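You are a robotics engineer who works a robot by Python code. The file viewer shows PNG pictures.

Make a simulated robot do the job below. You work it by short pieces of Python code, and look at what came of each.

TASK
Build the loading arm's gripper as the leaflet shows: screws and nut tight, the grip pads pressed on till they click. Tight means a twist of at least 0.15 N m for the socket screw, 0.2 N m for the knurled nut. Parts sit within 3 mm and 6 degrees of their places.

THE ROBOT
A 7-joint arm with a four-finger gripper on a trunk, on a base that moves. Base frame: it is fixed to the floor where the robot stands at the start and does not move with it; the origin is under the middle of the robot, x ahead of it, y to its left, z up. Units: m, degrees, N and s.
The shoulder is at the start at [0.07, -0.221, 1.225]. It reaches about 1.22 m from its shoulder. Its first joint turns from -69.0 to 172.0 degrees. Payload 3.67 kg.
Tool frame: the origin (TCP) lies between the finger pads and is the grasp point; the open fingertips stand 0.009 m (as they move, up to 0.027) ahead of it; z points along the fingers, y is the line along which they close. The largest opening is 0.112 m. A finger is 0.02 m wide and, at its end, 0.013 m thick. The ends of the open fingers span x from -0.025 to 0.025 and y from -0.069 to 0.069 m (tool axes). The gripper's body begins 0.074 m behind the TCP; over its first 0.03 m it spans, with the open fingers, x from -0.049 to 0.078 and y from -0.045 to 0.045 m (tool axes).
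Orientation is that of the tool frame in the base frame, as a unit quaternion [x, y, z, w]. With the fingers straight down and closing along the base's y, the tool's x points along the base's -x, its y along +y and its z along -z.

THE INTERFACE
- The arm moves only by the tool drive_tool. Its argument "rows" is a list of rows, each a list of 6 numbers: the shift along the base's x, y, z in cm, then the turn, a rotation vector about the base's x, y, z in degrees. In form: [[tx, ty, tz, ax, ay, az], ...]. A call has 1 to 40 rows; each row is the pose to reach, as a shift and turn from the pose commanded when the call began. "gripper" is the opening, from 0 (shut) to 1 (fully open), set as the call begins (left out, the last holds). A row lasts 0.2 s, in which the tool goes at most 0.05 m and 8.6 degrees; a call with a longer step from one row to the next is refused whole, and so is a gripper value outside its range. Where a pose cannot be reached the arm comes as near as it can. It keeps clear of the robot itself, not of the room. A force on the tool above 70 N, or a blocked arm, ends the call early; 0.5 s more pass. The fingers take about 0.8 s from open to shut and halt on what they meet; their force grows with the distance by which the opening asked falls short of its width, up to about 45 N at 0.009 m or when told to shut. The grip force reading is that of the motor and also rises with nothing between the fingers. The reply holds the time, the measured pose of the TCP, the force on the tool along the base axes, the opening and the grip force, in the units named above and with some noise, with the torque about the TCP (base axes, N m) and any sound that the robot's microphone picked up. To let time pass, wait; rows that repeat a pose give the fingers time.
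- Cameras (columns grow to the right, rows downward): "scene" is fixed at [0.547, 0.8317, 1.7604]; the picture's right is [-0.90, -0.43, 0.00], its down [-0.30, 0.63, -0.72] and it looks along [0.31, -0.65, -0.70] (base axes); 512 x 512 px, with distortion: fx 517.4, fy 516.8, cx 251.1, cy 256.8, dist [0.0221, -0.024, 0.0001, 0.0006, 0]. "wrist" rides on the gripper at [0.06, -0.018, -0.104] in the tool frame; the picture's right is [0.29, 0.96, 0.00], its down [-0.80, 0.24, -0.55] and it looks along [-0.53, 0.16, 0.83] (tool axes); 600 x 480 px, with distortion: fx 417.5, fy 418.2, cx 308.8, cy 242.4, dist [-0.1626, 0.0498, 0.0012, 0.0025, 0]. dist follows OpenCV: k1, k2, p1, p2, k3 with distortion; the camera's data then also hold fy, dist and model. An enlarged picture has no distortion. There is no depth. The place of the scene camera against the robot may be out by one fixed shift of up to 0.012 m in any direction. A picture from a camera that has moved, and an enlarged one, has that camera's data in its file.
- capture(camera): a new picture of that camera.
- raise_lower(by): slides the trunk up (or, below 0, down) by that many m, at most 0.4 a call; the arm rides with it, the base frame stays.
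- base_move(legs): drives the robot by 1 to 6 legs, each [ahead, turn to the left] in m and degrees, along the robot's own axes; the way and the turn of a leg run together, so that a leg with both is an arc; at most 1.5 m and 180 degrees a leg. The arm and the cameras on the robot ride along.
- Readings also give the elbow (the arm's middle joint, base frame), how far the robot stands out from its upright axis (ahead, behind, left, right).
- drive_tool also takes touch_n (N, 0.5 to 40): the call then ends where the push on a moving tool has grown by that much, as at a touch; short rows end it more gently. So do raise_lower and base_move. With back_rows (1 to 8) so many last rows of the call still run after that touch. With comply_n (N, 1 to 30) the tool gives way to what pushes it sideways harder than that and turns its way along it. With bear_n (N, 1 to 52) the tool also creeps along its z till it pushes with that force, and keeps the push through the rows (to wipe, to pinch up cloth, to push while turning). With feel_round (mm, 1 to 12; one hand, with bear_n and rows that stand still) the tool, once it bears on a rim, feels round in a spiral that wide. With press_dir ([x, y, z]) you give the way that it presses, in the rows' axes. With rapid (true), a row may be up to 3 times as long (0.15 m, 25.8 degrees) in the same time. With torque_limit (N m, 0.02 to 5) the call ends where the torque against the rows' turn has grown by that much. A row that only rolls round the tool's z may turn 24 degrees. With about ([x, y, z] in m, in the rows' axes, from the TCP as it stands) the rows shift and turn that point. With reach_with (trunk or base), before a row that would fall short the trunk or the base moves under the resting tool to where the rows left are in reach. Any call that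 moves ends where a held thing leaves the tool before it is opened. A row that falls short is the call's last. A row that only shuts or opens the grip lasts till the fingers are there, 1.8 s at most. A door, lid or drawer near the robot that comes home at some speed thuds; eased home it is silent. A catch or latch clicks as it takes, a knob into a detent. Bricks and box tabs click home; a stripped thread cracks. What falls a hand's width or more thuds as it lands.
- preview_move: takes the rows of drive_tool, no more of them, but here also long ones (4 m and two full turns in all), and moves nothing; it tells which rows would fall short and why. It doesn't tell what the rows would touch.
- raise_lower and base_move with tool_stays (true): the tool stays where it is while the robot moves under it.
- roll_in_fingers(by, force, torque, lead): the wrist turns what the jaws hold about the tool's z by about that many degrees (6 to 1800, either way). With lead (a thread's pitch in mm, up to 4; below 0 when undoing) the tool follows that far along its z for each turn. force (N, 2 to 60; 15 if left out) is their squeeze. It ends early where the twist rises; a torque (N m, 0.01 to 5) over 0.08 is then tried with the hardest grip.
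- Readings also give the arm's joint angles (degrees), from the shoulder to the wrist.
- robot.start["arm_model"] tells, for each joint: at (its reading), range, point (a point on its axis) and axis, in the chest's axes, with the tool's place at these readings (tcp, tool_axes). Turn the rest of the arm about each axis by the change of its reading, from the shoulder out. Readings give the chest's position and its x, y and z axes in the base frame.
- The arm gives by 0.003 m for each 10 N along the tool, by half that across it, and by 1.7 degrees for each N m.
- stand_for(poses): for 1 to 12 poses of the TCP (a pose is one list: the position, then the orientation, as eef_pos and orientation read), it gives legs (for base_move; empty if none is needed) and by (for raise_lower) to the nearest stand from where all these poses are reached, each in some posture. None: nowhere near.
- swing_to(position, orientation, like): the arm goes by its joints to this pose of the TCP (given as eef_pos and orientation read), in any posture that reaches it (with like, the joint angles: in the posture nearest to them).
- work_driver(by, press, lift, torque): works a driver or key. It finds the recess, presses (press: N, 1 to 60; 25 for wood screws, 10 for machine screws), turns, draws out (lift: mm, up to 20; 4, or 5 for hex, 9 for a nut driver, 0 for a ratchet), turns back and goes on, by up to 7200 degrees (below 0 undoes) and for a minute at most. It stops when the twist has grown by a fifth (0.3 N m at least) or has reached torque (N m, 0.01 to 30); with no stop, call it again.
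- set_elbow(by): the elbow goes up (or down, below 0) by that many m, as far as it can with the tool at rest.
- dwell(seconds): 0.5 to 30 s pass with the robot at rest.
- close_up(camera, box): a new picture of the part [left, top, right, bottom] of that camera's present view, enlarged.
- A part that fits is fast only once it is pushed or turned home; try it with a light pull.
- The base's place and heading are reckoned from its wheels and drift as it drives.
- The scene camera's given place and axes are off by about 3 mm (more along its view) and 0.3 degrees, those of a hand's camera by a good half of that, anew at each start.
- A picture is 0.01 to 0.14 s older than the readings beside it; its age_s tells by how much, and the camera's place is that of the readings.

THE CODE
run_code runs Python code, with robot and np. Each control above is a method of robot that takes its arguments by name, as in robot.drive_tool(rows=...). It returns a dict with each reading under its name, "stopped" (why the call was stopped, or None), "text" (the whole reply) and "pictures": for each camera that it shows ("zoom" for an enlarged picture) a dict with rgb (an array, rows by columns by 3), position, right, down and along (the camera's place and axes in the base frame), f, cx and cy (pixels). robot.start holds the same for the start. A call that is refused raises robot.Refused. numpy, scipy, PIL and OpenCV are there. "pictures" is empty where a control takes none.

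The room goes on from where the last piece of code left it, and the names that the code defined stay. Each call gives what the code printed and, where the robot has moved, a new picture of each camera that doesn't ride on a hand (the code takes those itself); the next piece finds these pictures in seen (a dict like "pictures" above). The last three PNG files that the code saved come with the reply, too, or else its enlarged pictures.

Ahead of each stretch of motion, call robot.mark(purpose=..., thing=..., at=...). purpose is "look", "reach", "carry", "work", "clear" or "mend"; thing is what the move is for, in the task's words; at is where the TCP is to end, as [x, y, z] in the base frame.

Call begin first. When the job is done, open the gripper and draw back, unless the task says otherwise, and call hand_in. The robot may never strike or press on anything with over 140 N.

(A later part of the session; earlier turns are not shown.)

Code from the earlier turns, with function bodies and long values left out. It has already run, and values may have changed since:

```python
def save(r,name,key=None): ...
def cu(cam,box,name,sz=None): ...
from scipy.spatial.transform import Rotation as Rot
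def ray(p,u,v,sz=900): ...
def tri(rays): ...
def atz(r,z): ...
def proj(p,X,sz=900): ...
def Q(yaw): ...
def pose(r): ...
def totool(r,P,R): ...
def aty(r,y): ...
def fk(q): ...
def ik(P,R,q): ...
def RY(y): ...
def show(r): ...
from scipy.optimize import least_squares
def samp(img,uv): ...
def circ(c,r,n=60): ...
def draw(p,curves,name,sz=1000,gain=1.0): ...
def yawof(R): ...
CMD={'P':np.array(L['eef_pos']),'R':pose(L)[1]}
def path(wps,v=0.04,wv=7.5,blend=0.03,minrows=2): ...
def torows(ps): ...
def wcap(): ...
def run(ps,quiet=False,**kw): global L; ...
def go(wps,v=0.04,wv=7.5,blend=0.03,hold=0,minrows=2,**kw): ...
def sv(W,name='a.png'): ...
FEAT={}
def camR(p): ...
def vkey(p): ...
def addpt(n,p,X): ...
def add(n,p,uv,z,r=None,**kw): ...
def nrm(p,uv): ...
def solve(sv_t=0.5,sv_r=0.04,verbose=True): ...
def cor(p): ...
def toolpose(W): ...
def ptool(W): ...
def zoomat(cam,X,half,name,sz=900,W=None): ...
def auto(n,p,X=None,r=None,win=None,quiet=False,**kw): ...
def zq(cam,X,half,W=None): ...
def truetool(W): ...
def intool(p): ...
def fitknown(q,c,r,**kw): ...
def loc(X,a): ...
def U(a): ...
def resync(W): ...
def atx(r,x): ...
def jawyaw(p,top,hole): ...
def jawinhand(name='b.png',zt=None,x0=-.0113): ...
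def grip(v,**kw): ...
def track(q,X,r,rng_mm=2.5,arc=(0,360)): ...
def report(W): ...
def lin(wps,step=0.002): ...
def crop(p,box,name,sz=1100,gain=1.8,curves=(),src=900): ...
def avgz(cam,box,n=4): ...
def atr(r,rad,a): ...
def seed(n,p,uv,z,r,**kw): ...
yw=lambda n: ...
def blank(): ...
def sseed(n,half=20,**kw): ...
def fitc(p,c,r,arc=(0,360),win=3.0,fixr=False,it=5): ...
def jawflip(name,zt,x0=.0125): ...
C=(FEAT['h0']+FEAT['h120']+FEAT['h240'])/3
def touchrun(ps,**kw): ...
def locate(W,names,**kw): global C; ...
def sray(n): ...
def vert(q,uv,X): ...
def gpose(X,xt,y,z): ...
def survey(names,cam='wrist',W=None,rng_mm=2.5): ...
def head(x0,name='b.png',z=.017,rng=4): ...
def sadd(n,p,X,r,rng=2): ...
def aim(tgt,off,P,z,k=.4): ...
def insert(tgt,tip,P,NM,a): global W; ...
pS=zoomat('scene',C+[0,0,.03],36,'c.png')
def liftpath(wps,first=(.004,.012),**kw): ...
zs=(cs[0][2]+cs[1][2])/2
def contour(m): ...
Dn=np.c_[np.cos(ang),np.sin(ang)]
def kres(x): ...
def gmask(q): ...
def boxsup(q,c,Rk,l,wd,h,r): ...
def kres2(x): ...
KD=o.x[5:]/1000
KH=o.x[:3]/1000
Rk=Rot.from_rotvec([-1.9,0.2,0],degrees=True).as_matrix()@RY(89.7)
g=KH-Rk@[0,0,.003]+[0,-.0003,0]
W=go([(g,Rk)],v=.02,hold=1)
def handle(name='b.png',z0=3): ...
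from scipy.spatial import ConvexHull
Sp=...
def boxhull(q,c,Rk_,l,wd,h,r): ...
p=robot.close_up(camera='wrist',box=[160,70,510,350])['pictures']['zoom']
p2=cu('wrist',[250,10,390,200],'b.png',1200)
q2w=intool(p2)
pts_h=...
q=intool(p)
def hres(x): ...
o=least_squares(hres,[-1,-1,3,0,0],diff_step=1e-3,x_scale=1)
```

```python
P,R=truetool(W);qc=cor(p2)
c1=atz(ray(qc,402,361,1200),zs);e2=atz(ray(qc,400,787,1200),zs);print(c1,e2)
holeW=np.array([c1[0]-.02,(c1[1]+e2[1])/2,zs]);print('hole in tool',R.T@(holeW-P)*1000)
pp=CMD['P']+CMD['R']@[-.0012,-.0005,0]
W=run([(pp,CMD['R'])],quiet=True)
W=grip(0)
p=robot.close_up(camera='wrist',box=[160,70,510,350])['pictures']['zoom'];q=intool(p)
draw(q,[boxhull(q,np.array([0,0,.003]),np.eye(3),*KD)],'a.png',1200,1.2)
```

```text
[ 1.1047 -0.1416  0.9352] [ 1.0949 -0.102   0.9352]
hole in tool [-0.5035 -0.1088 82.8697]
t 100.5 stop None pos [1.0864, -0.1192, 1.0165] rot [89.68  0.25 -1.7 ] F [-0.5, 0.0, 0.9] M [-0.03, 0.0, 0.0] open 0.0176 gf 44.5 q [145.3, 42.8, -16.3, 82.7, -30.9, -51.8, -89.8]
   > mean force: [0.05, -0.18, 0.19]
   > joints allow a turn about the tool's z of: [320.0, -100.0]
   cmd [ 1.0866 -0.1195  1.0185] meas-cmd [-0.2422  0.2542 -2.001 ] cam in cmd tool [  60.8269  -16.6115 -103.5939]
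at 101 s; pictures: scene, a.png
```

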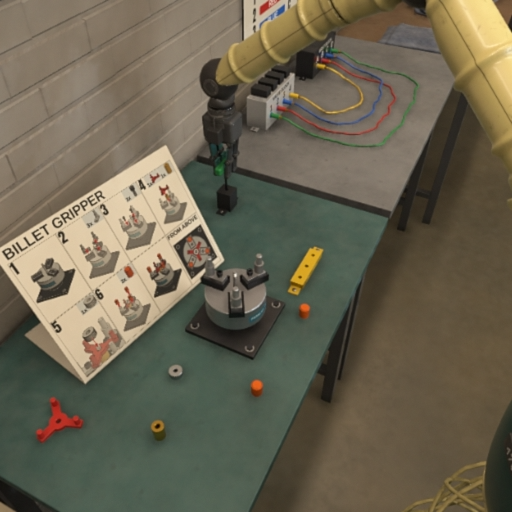

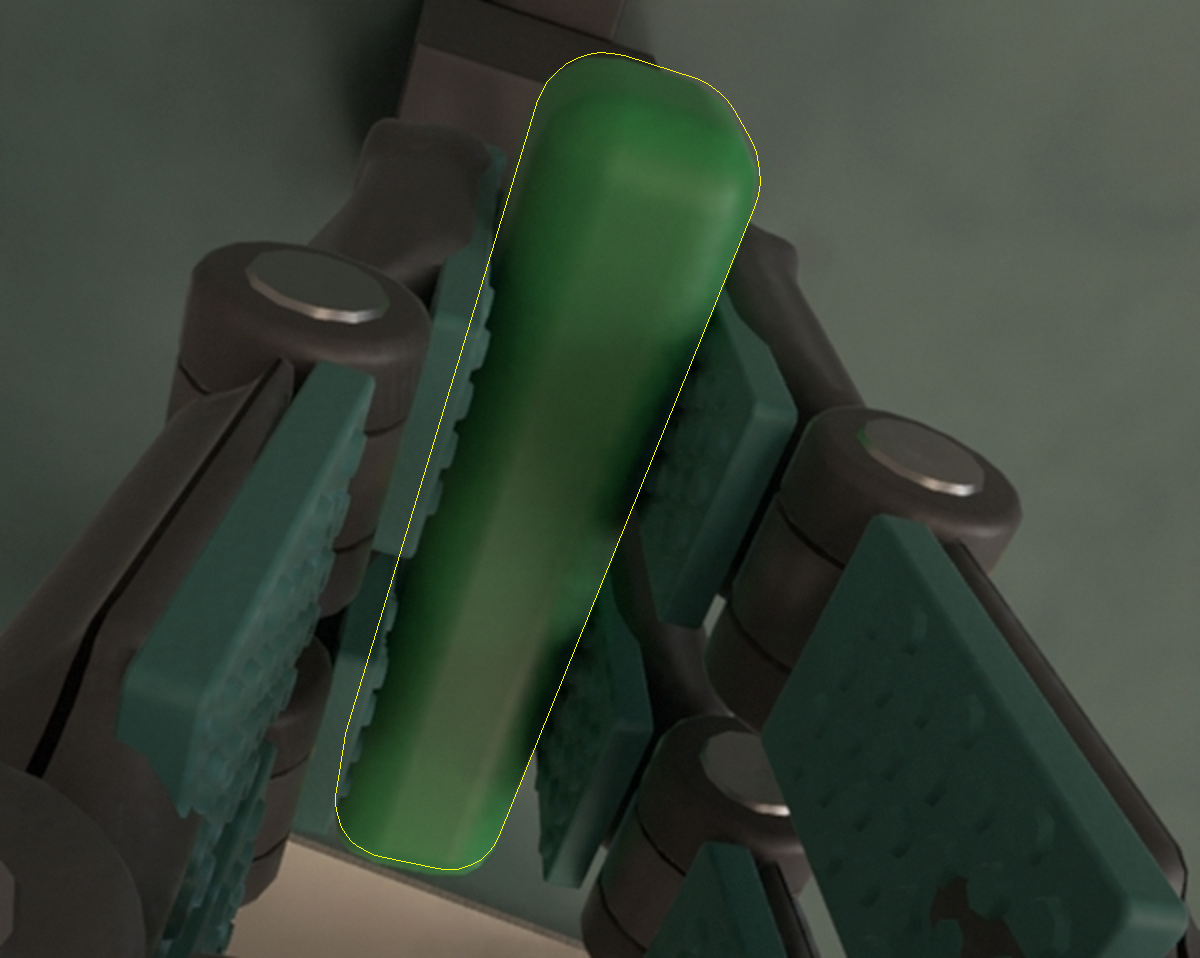

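```python
KGRIP=dict(CMD);p0=CMD['P'].copy();Rk=CMD['R'];ax=-Rk[:,2]
y=115;g=np.r_[FEAT['h240'][:2],1.165]
robot.mark(purpose='carry',thing='T-handle hex key',at=list(g))
ps=[(p0+ax*d,Rk) for d in(.005,.017,.035,.06)]
sv_=dict(CMD);CMD['P']=ps[-1][0];ps+=path([(p0+ax*.11,Rk),([.99,0.0,1.20],100),(g+[0,0,.04],y),(g,y)],v=.038,blend=.03);CMD.update(sv_)
print(robot.preview_move(rows=torows(ps))['text'])
W=run(ps+[ps[-1]]*2);ptool(W);sv(W)
sk=zoomat('scene',FEAT['h240']+[0,0,.035],22,'c.png',1100)
sk3=zoomat('scene',FEAT['h240']+[0,0,.125],62,'b.png',1100)
```

```text
every row is in reach
t 104.8 stop None pos [0.871, 0.1802, 1.1662] rot [115.07  -0.03   0.25] F [0.5, 0.4, -1.0] M [-0.01, 0.02, 0.0] open 0.0176 gf 44.9 q [167.0, 12.8, -13.7, 121.1, -12.8, -43.9, -101.8]
   > mean force: [0.28, 0.02, -0.78]
   > joints allow a turn about the tool's z of: [120.0, -110.0]
   cmd [0.8726 0.1802 1.165 ] meas-cmd [-1.5558 -0.0394  1.2   ] cam in cmd tool [  59.5438  -15.2045 -105.7   ]
   tool by cam [ 869.6  179.8 1166.9] [115.06   0.07   0.22] -cmd [-2.9 -0.4  1.9]
at 105 s; pictures: scene, a.png, c.png, b.png
```

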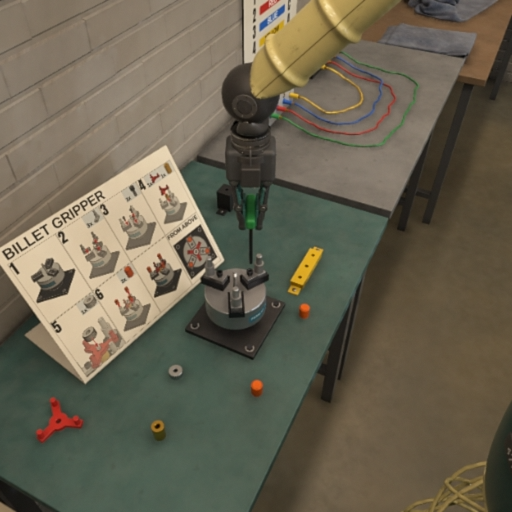

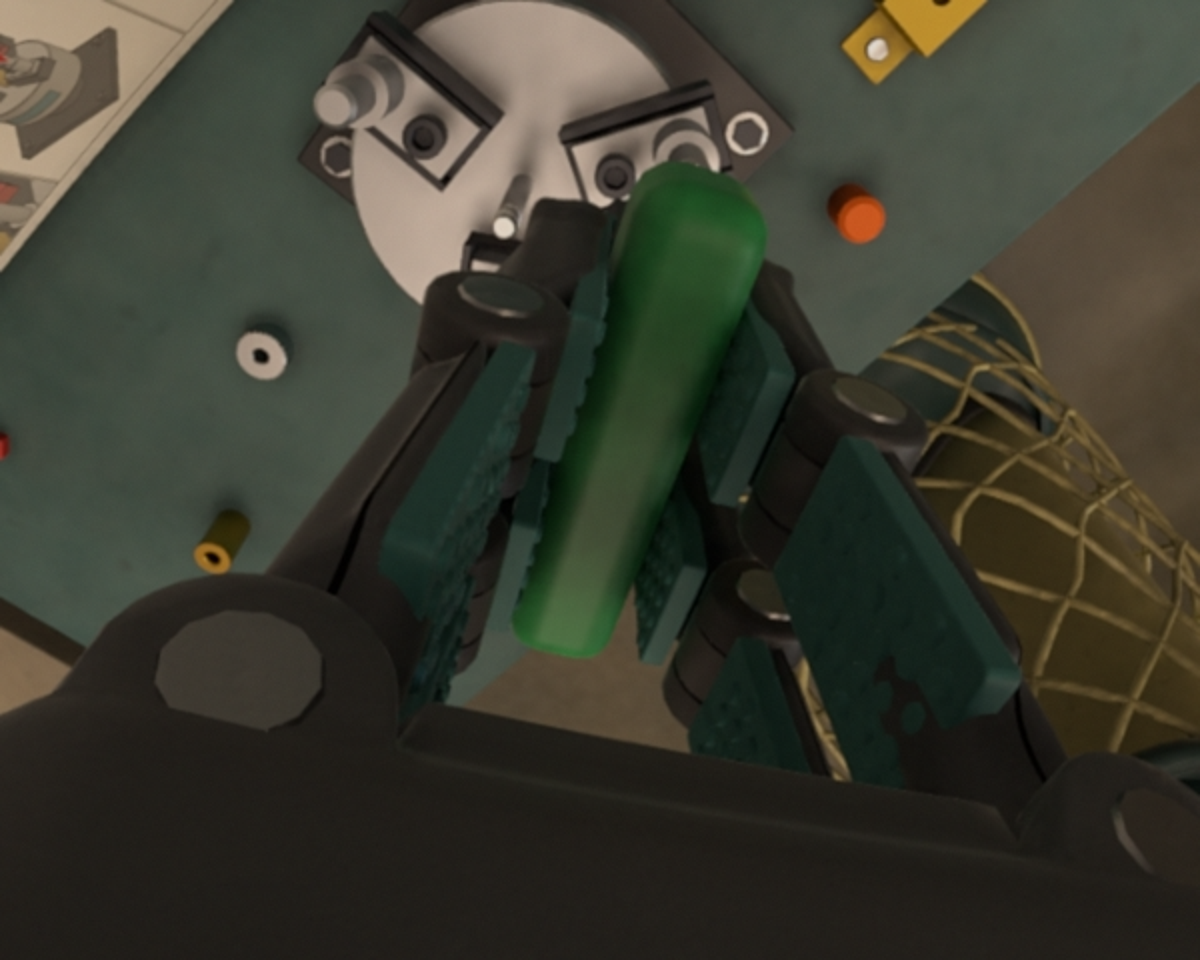

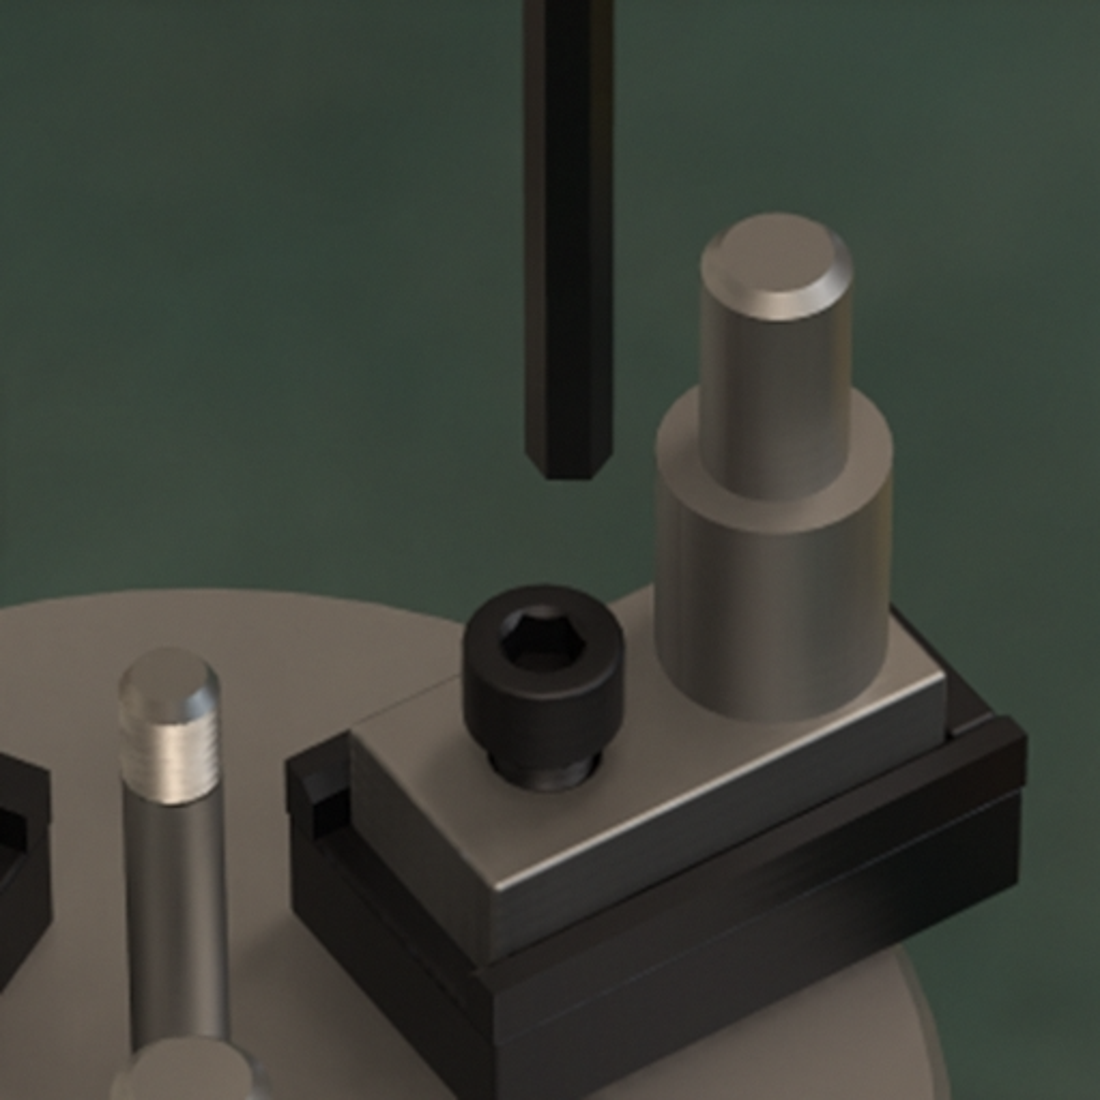

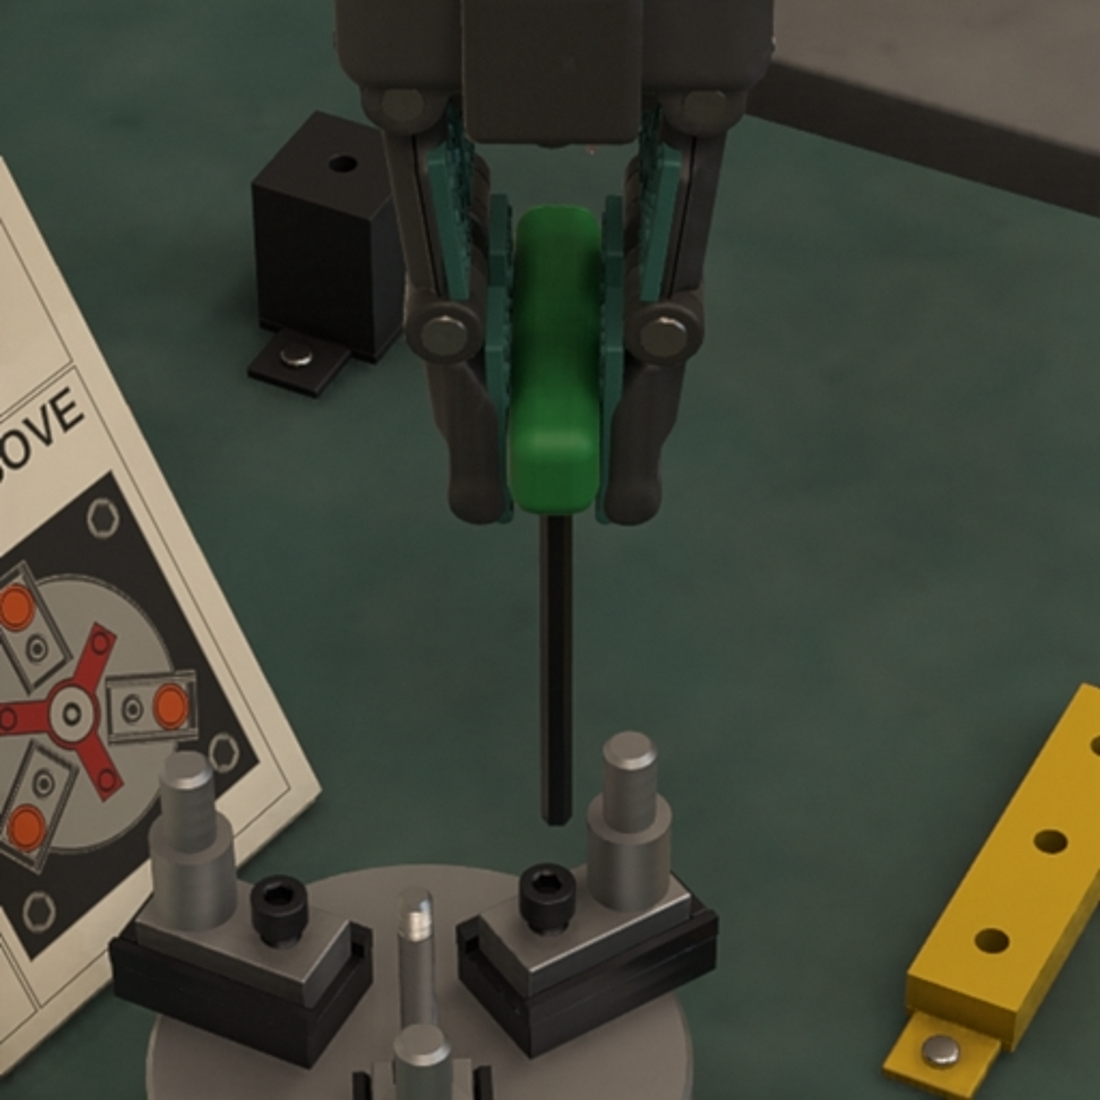

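```python
sadd('S0',pS,FEAT['h0']+[0,0,.0253],.0065)
NMK=['stud','nut','pad2','wNR']
P,R=locate(W,NMK+['sleeve','S0','S240'],rng_mm=3)
q=cor(sk);r_=totool(ray(q,569,453,1100),P,R);print('tip in tool',atx(r_,0)*1000,atx(r_,-.001)*1000)
print('S0',loc(FEAT['S0'],-.85),'S240',loc(FEAT['S240'],-120.85),FEAT['sleeve'])
pw=avgz('wrist',[285,75,335,115],1);qt=intool(pw)
hexa=lambda c,r:np.array(c)+r*np.c_[np.sin(np.radians(np.arange(0,361,60))),np.cos(np.radians(np.arange(0,361,60))),np.zeros(7)]
draw(qt,[hexa(atx(r_,0),.00346)],'a.png',1200,2.0)
```

```text
S0 [-0.3785  0.3897  0.    ] 12.94 0.083
   stud [-0.98  0.07] d 6.04 e 0.021 
   nut [-1.37  0.66] d 25.35 e 0.04 
   pad2 [-1.05  0.7 ] d 16.05 e 0.017 
   wNR [-1.06  0.24] d 17.97 e 0.061 
   sleeve [-1.46  1.05] d 21.35 e 0.128 REJECTED
   S0 [-0.59 -0.86] d 13.07 e 1.0 REJECTED
   S240 [-1.1   0.17] d 13.1 e 0.032 
scene [ 8.6523 -1.4774 -7.9982 -0.2029 -0.0554  0.0167] mount(tool) [-0.3024 -0.9104 -1.177 ] [ 0.052   0.0005 -0.052 ] pads [ 0.1866  0.0366  0.0909 -0.0902] rms 0.026989670074368418 0.13419508363727506
true tool [ 870.45  179.94 1167.08] [115.03   0.02   0.12] -cmd [-2.1  -0.29  2.08]
tip in tool [  0.       0.3605 137.0416] [ -1.       0.3735 136.0452]
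S0 [34.7   0.58 25.47] S240 [35.2   0.28 24.62] [0.8936 0.5055 0.9129]
at 105 s; pictures: a.png
```

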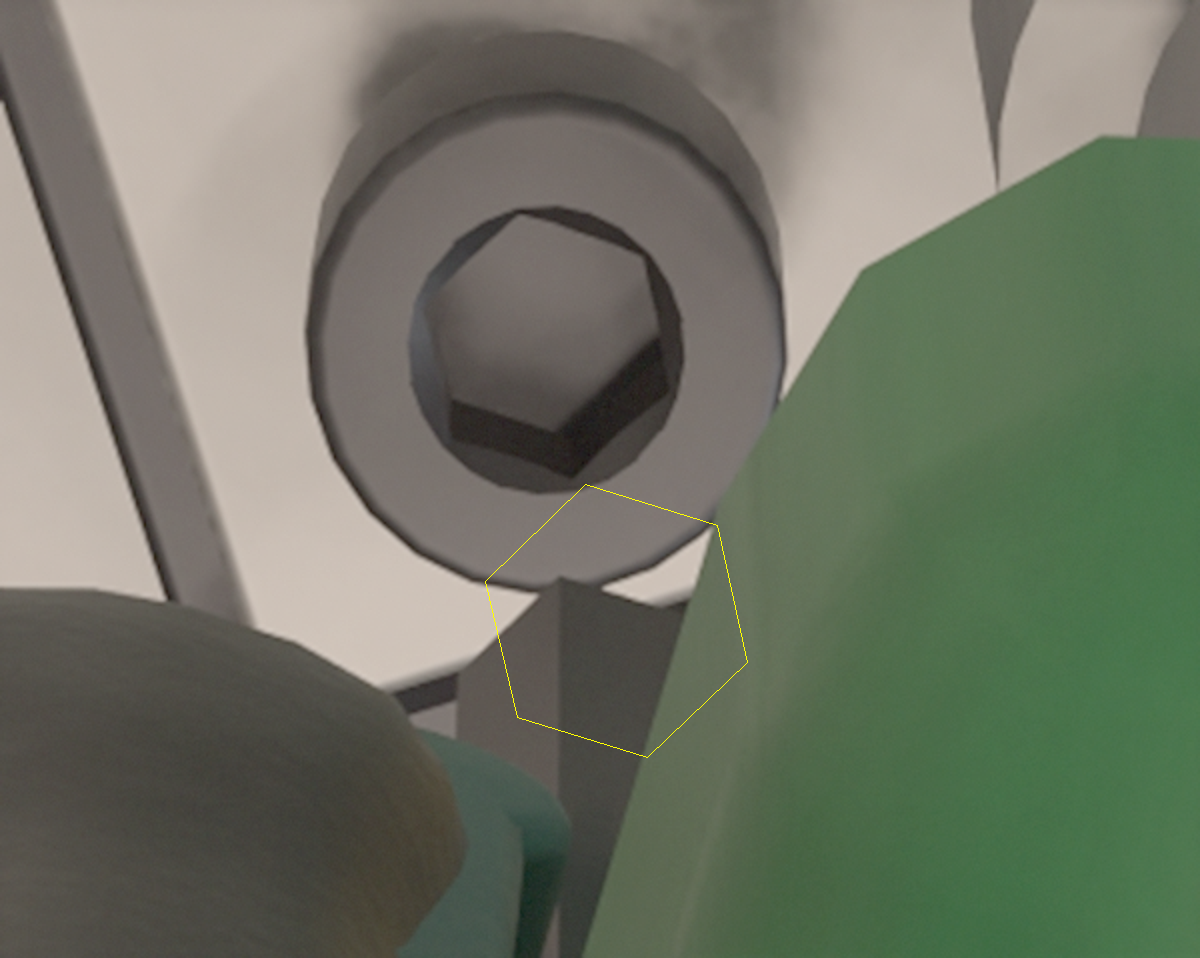

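```python
o1,d1=ray(qt,560,577,1200);o2,d2=ray(qt,458,672,1200)
KT,e=tri([(o1-[.003,-.00173,0],d1),(o2-[0,-.00346,0],d2),r_]);print(KT*1000,e)
hz=C[2]+.0252
tg=np.r_[FEAT['h240'][:2],hz+.006]
g=aim(tg,KT,P,hz+.006+KT[2]-.0005)
robot.mark(purpose='work',thing='first socket screw',at=list(g-[0,0,.014]))
W=go([(g,None)],v=.008,hold=1)
P,R=locate(W,NMK,rng_mm=3);print('tip-head',(P+R@KT-np.r_[FEAT['h240'][:2],hz])*1000)
def keyview(h):
    pw=avgz('wrist',[280,72,345,124],1);qt=intool(pw);draw(qt,[hexa(KT,.00346)],'a.png',1000,2.0)
    return zoomat('scene',FEAT[h]+[0,0,.025],18,'c.png',1000)
sk=keyview('h240')
```

```text
[ -1.8758   0.2785 135.185 ] [np.float64(0.03), np.float64(0.08), np.float64(0.11)]
t 105.9 stop None pos [0.8737, 0.1789, 1.1501] rot [115.07  -0.03   0.25] F [-0.3, -0.8, -1.2] M [0.02, 0.01, 0.0] open 0.0176 gf 44.4 q [165.5, 13.3, -13.8, 121.3, -13.3, -42.1, -101.7]
   > joints allow a turn about the tool's z of: [130.0, -110.0]
   cmd [0.8744 0.1788 1.1491] meas-cmd [-0.6628  0.0562  1.0362] cam in cmd tool [  60.3901  -17.0089 -104.5362]
   stud [-0.44  0.42] d 6.02 e 1.0 REJECTED
   nut [-0.77  0.18] d 25.93 e 1.0 REJECTED
   pad2 [-0.39  0.96] d 16.01 e 0.017 
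   wNR [-0.52  0.73] d 17.94 e 0.058 
scene [ 8.7511 -1.7414 -8.2045 -0.2048 -0.0557  0.0186] mount(tool) [-0.285  -0.9085 -1.2001] [ 0.0512 -0.0005 -0.0496] pads [ 0.1976  0.0367  0.0957 -0.092 ] rms 0.02732028513622258 0.1350278684897126
true tool [ 873.78  177.81 1150.15] [115.06   0.12   0.17] -cmd [-0.58 -1.03  1.08]
tip-head [ 0.0251 -0.5521  6.5921]
at 106 s; pictures: scene, a.png, c.png
```

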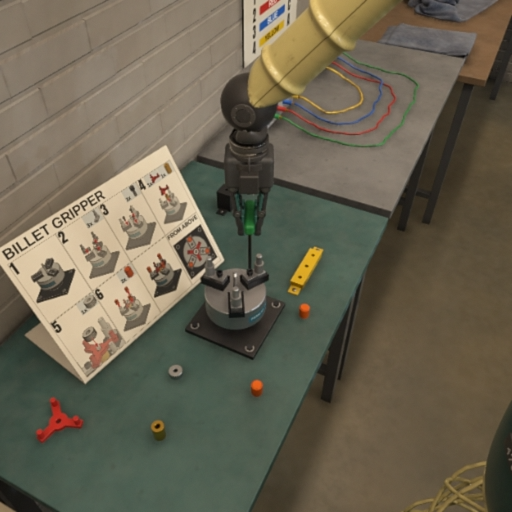

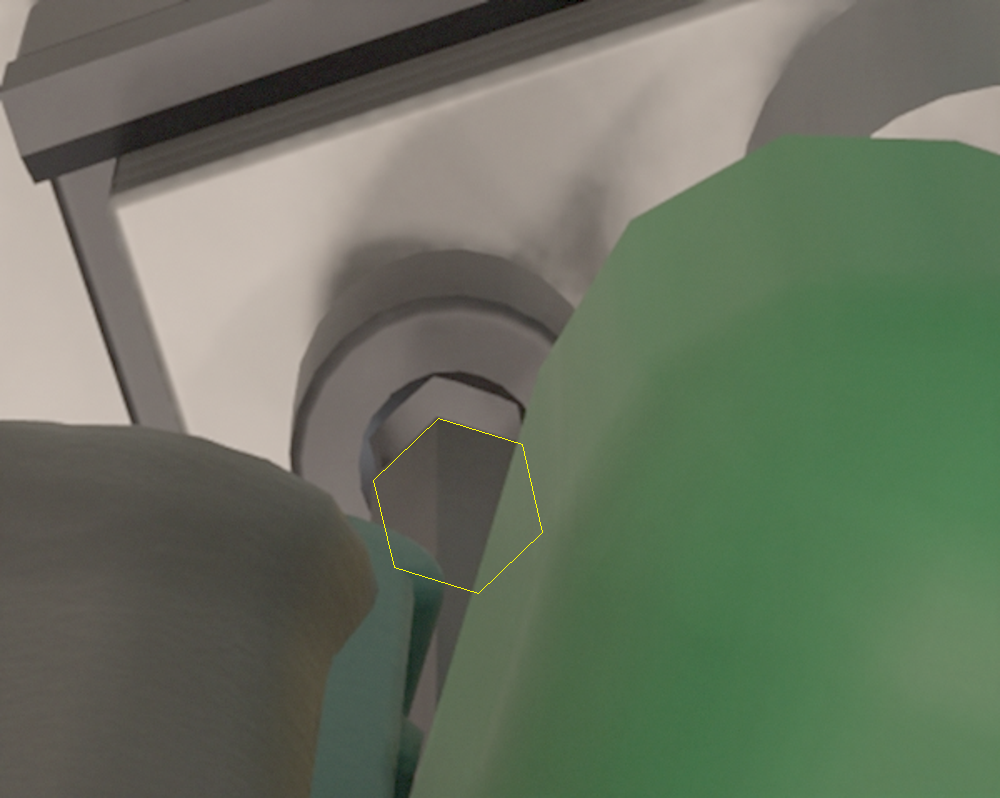

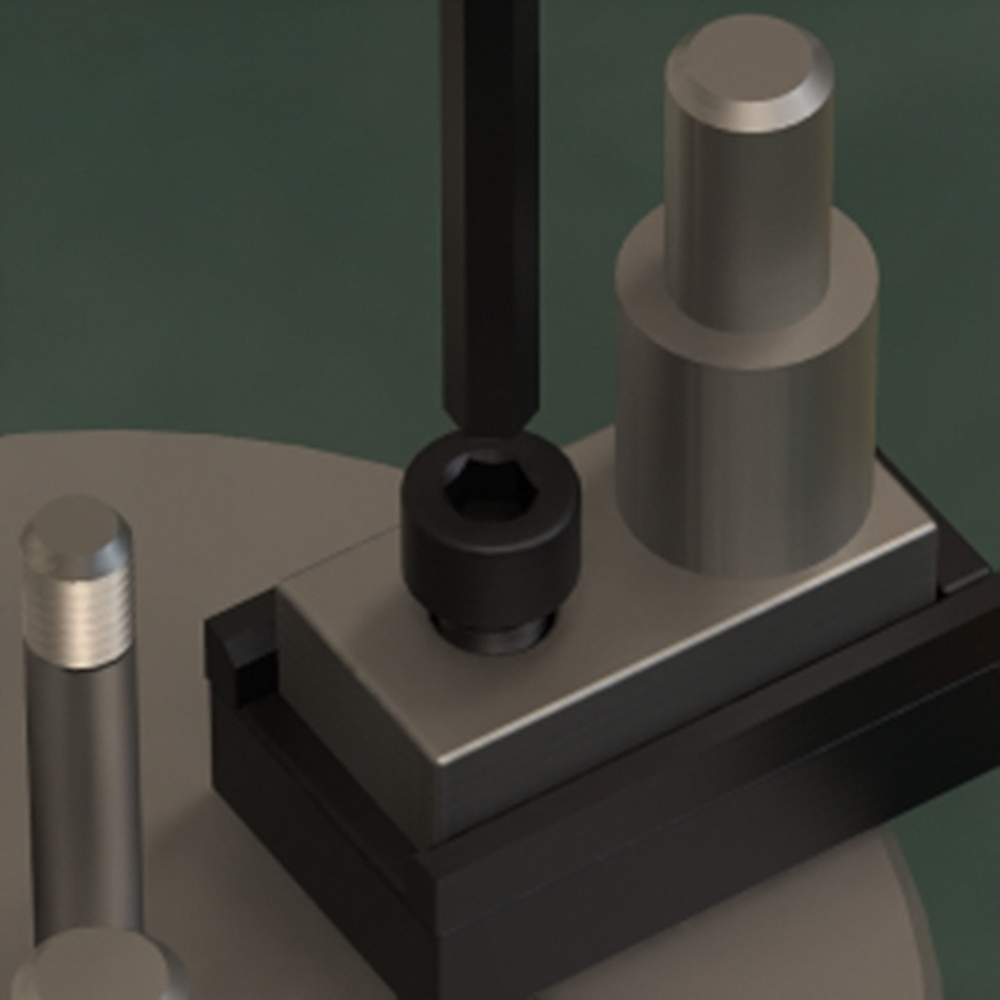

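```python
L=robot.work_driver(by=2520,press=10,lift=5,torque=0.3);show(L);W=wcap();ptool(W)
sk=keyview('h240');sv(W,'b.png')
```

```text
t 173.8 stop None pos [0.873, 0.1804, 1.1418] rot [-17.49   0.78   0.24] F [0.7, -0.8, -0.1] M [0.01, -0.01, -0.05] open 0.0176 gf 44.7 q [156.9, -7.2, -27.7, 121.1, 24.2, -44.5, -4.0]
   > turned: 561.0
   tool by cam [ 873.7  179.9 1142.6] [-17.26   0.82   0.19] -cmd [-0.7  1.1 -6.4]
at 174 s; pictures: scene, a.png, c.png, b.png
```

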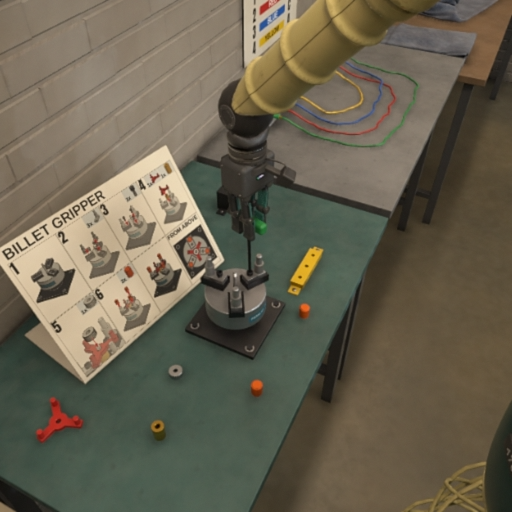

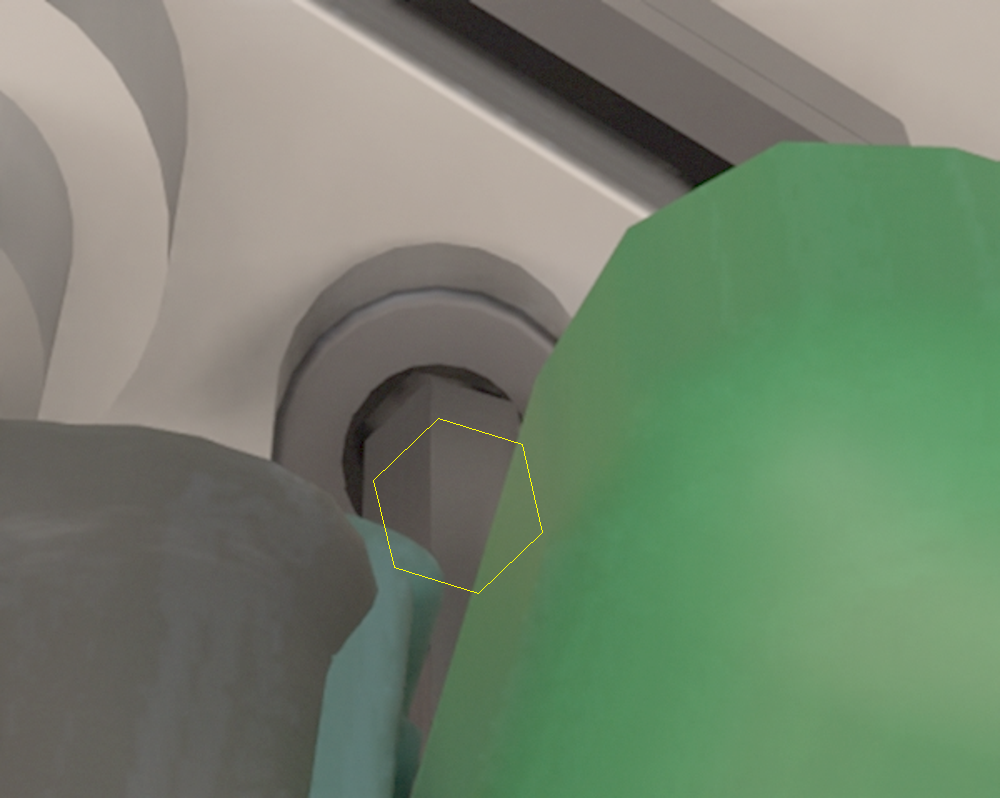

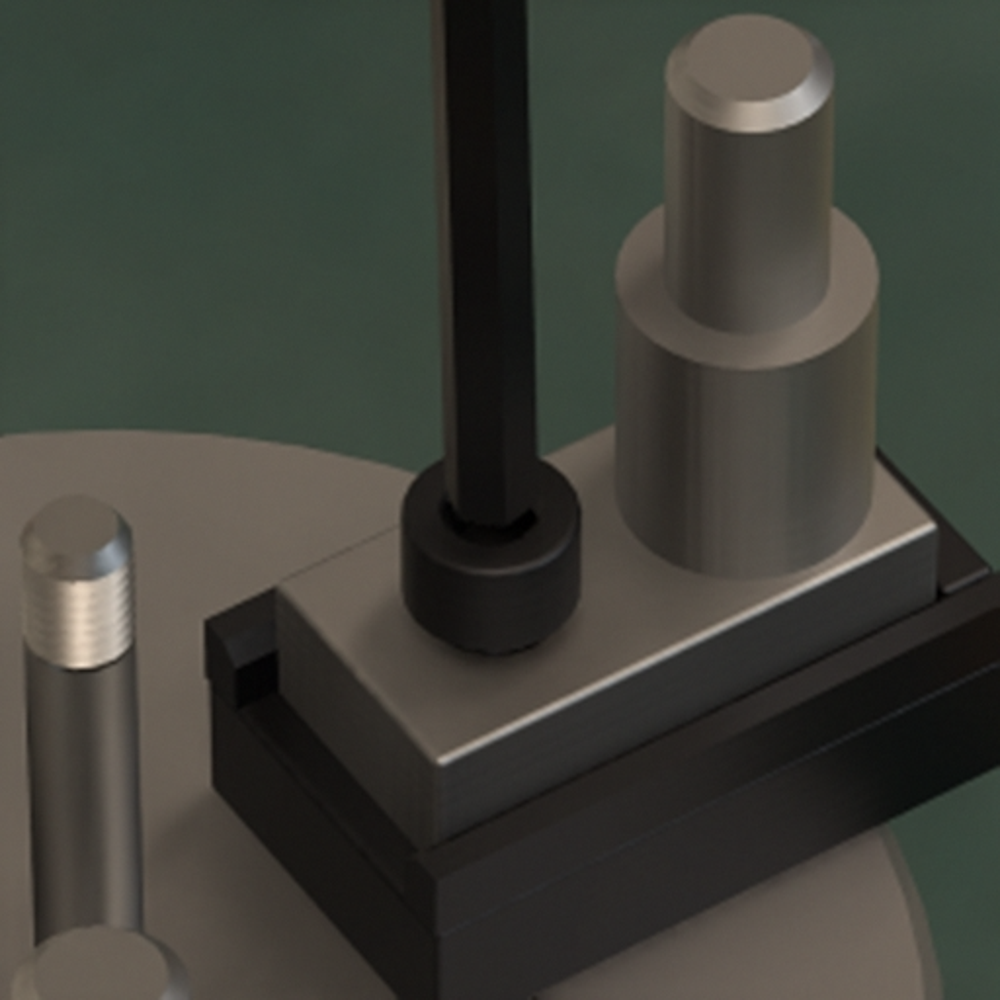

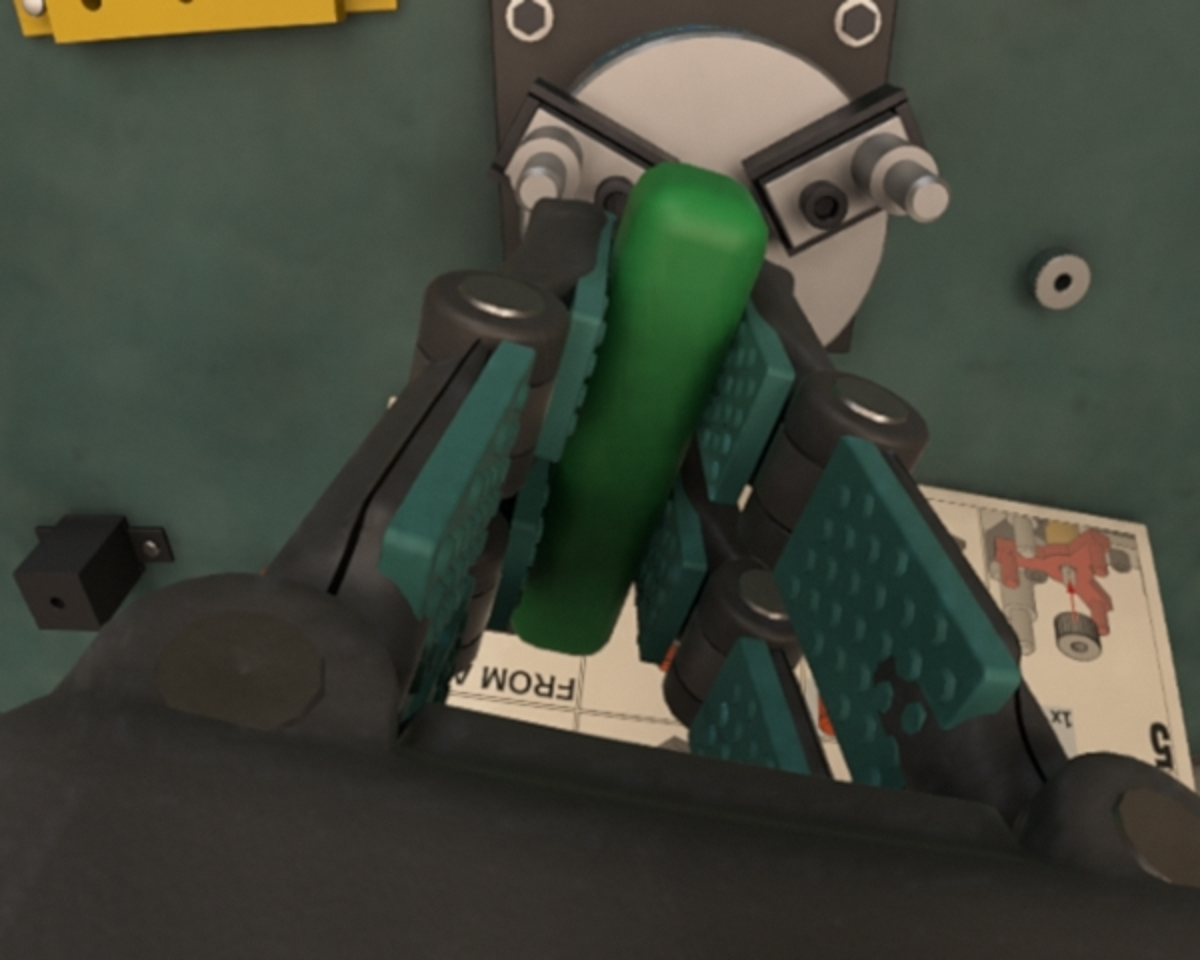

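```python
qt=intool(avgz('wrist',[280,72,345,124],1))
KT=(atz(ray(qt,430,376,1000),.135)-[.003,-.00173,0]+atz(ray(qt,364,439,1000),.135)-[0,-.00346,0])/2;print(KT*1000)
def headz(h,z0):
    q=cor(zq('scene',FEAT[h]+[0,0,.02],18));best=None
    c,rr,e=track(q,FEAT[h]+[0,0,z0],.0064,3,arc=(30,200))
    X=vert(q,(*proj(q,c,None)[0],None),FEAT[h]);return X[2]-C[2],e
resync(W)
y=yawof(CMD['R'])+180
hz=C[2]+.0231
g=np.r_[FEAT['h240'][:2],hz+.005]-RY(y)@KT
p0=CMD['P']+[0,0,.005];y0=yawof(CMD['R'])
ps=[(p0,CMD['R']),(g,RY(y0))]+[(g,RY(y0+180*s)) for s in(.06,.17,.30,.43,.56,.69,.82,.93,1,1)]
W=run(ps)
P,R=locate(W,['pad2','wNR','wFL','wFR','nut'],rng_mm=3);er=(P+R@KT-np.r_[FEAT['h240'][:2],hz])*1000;print('tip-head',er)
sk=keyview('h240')
```

```text
[ -0.4004  -0.5258 135.    ]
t 176.6 stop None pos [0.873, 0.1812, 1.146] rot [162.75   0.23   0.03] F [-0.6, 0.6, -0.6] M [-0.02, 0.01, 0.04] open 0.0176 gf 44.8 q [168.0, 33.6, -1.2, 121.3, -42.5, -52.4, -122.5]
   > joints allow a turn about the tool's z of: [210.0, -70.0]
   cmd [0.8727 0.1797 1.1464] meas-cmd [ 0.3373  1.4762 -0.3612] cam in cmd tool [  60.138   -18.8979 -104.0388]
   pad2 [-1.01 -2.82] d 15.83 e 1.0 REJECTED
   wNR [ 2.68 -0.53] d 17.85 e 1.0 REJECTED
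wFL out of view
wFR out of view
nut out of view
scene [ 8.7511 -1.7414 -8.2045 -0.2048 -0.0557  0.0186] mount(tool) [-0.285  -0.9085 -1.2001] [ 0.0512 -0.0005 -0.0496] pads [ 0.1976  0.0367  0.0957 -0.092 ] rms 0.02732028983793736 0.13502789227874937
true tool [ 872.73  180.56 1146.6 ] [162.88   0.18   0.16] -cmd [0.06 0.84 0.24]
tip-head [-0.3747  1.2207  5.2465]
at 177 s; pictures: scene, a.png, c.png
```

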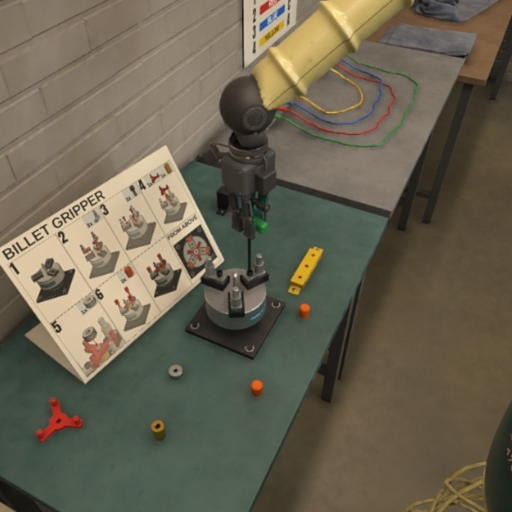

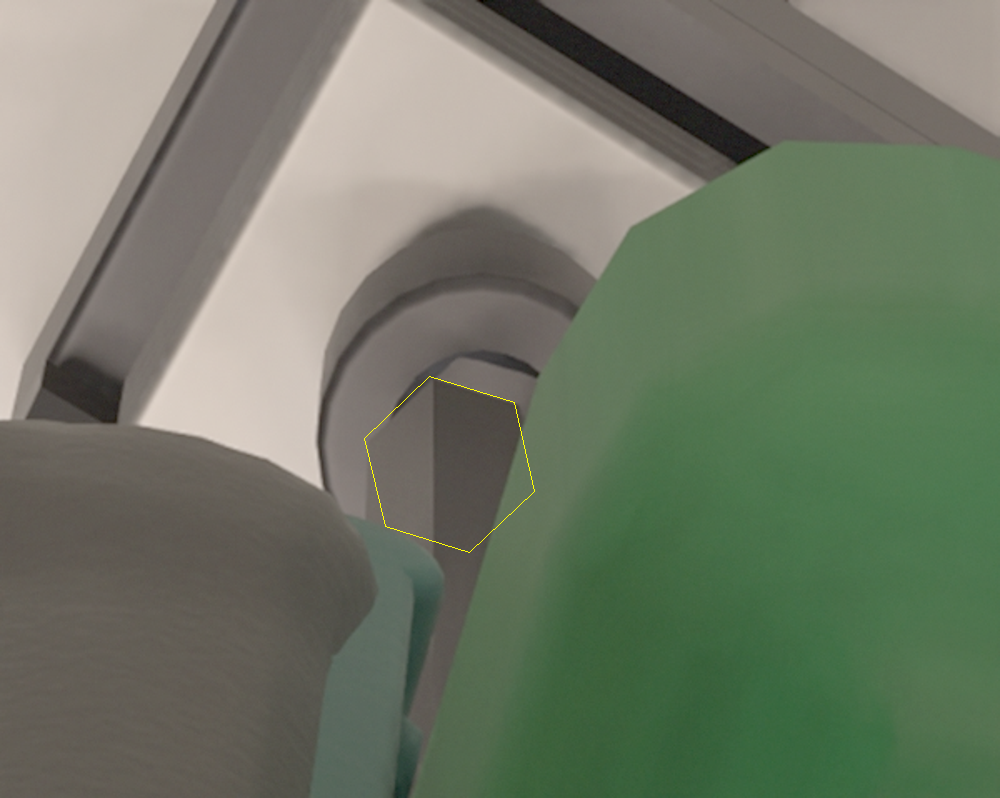

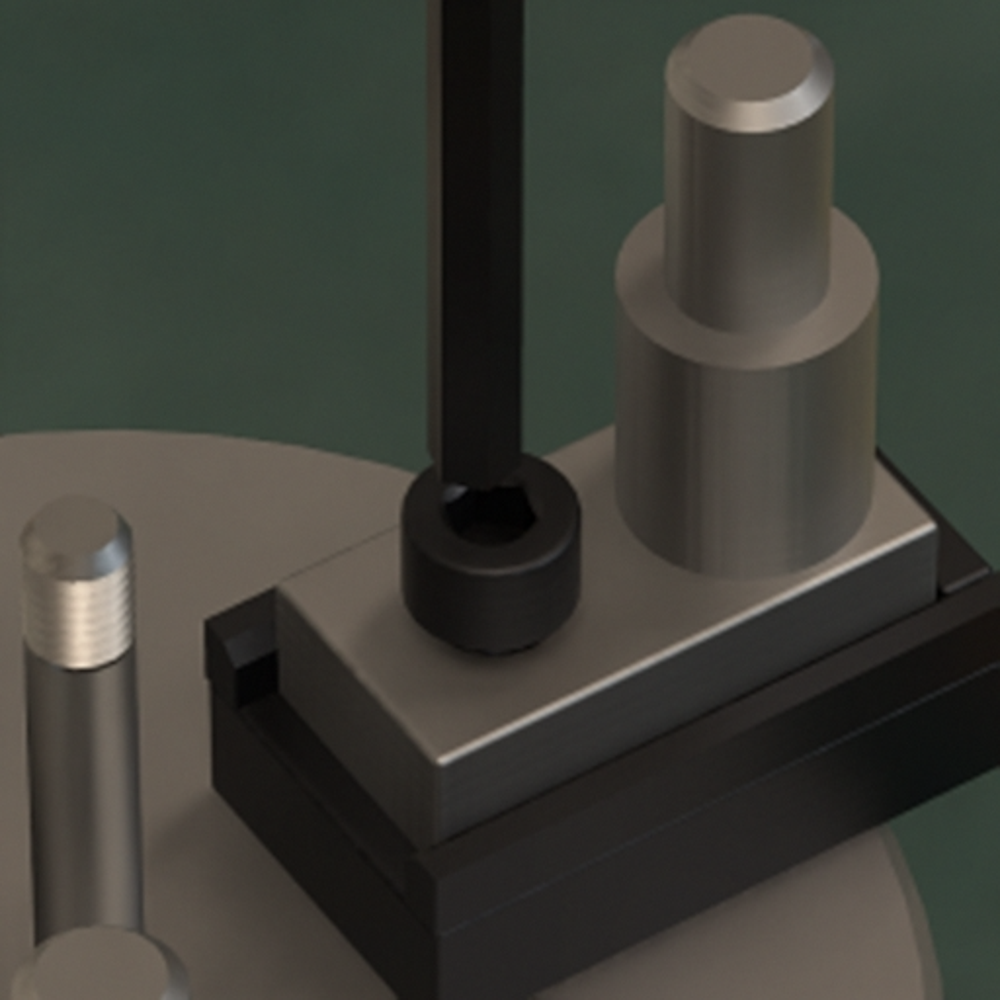

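```python
def headoff(hz):
    qt=intool(avgz('wrist',[280,72,345,124],1));P,R=truetool(wcap())
    c,r,e=track(qt,np.array([KT[0],KT[1],P[2]-hz]),.0065,3,arc=(-95,10));c,r,e=fitc(qt,c,.0065,arc=(-95,10),fixr=True,win=5)
    print('head-tip (tool)',((c-KT)*1000).round(2),round(e,2));return c-KT
d=headoff(hz)
if np.hypot(*d[:2])>.001: W=run([(CMD['P']+CMD['R']@(d*[.7,.7,0]),CMD['R'])],quiet=True);d=headoff(hz)
def drive(h,by=2520,tq=0.3):
    global L,W,sk
    L=robot.work_driver(by=by,press=10,lift=5,torque=tq);show(L);W=wcap();resync(W);ptool(W);sk=keyview(h)
drive('h240')
```

```text
head-tip (tool) [1.64 0.92 5.24] 1.0
head-tip (tool) [1.47 0.16 4.98] 1.0
t 227.3 stop None pos [0.8741, 0.1806, 1.142] rot [-12.29  -0.14   0.22] F [-0.4, -0.2, -0.7] M [0.03, 0.01, 0.01] open 0.0176 gf 44.5 q [159.6, -2.3, -23.9, 121.5, 15.7, -41.6, -1.1]
   > turned: 658.0
   tool by cam [ 873.8  180.1 1144. ] [-12.38  -0.08   0.16] -cmd [-0.1 -0.2  1. ]
at 227 s; pictures: scene, a.png, c.png
```

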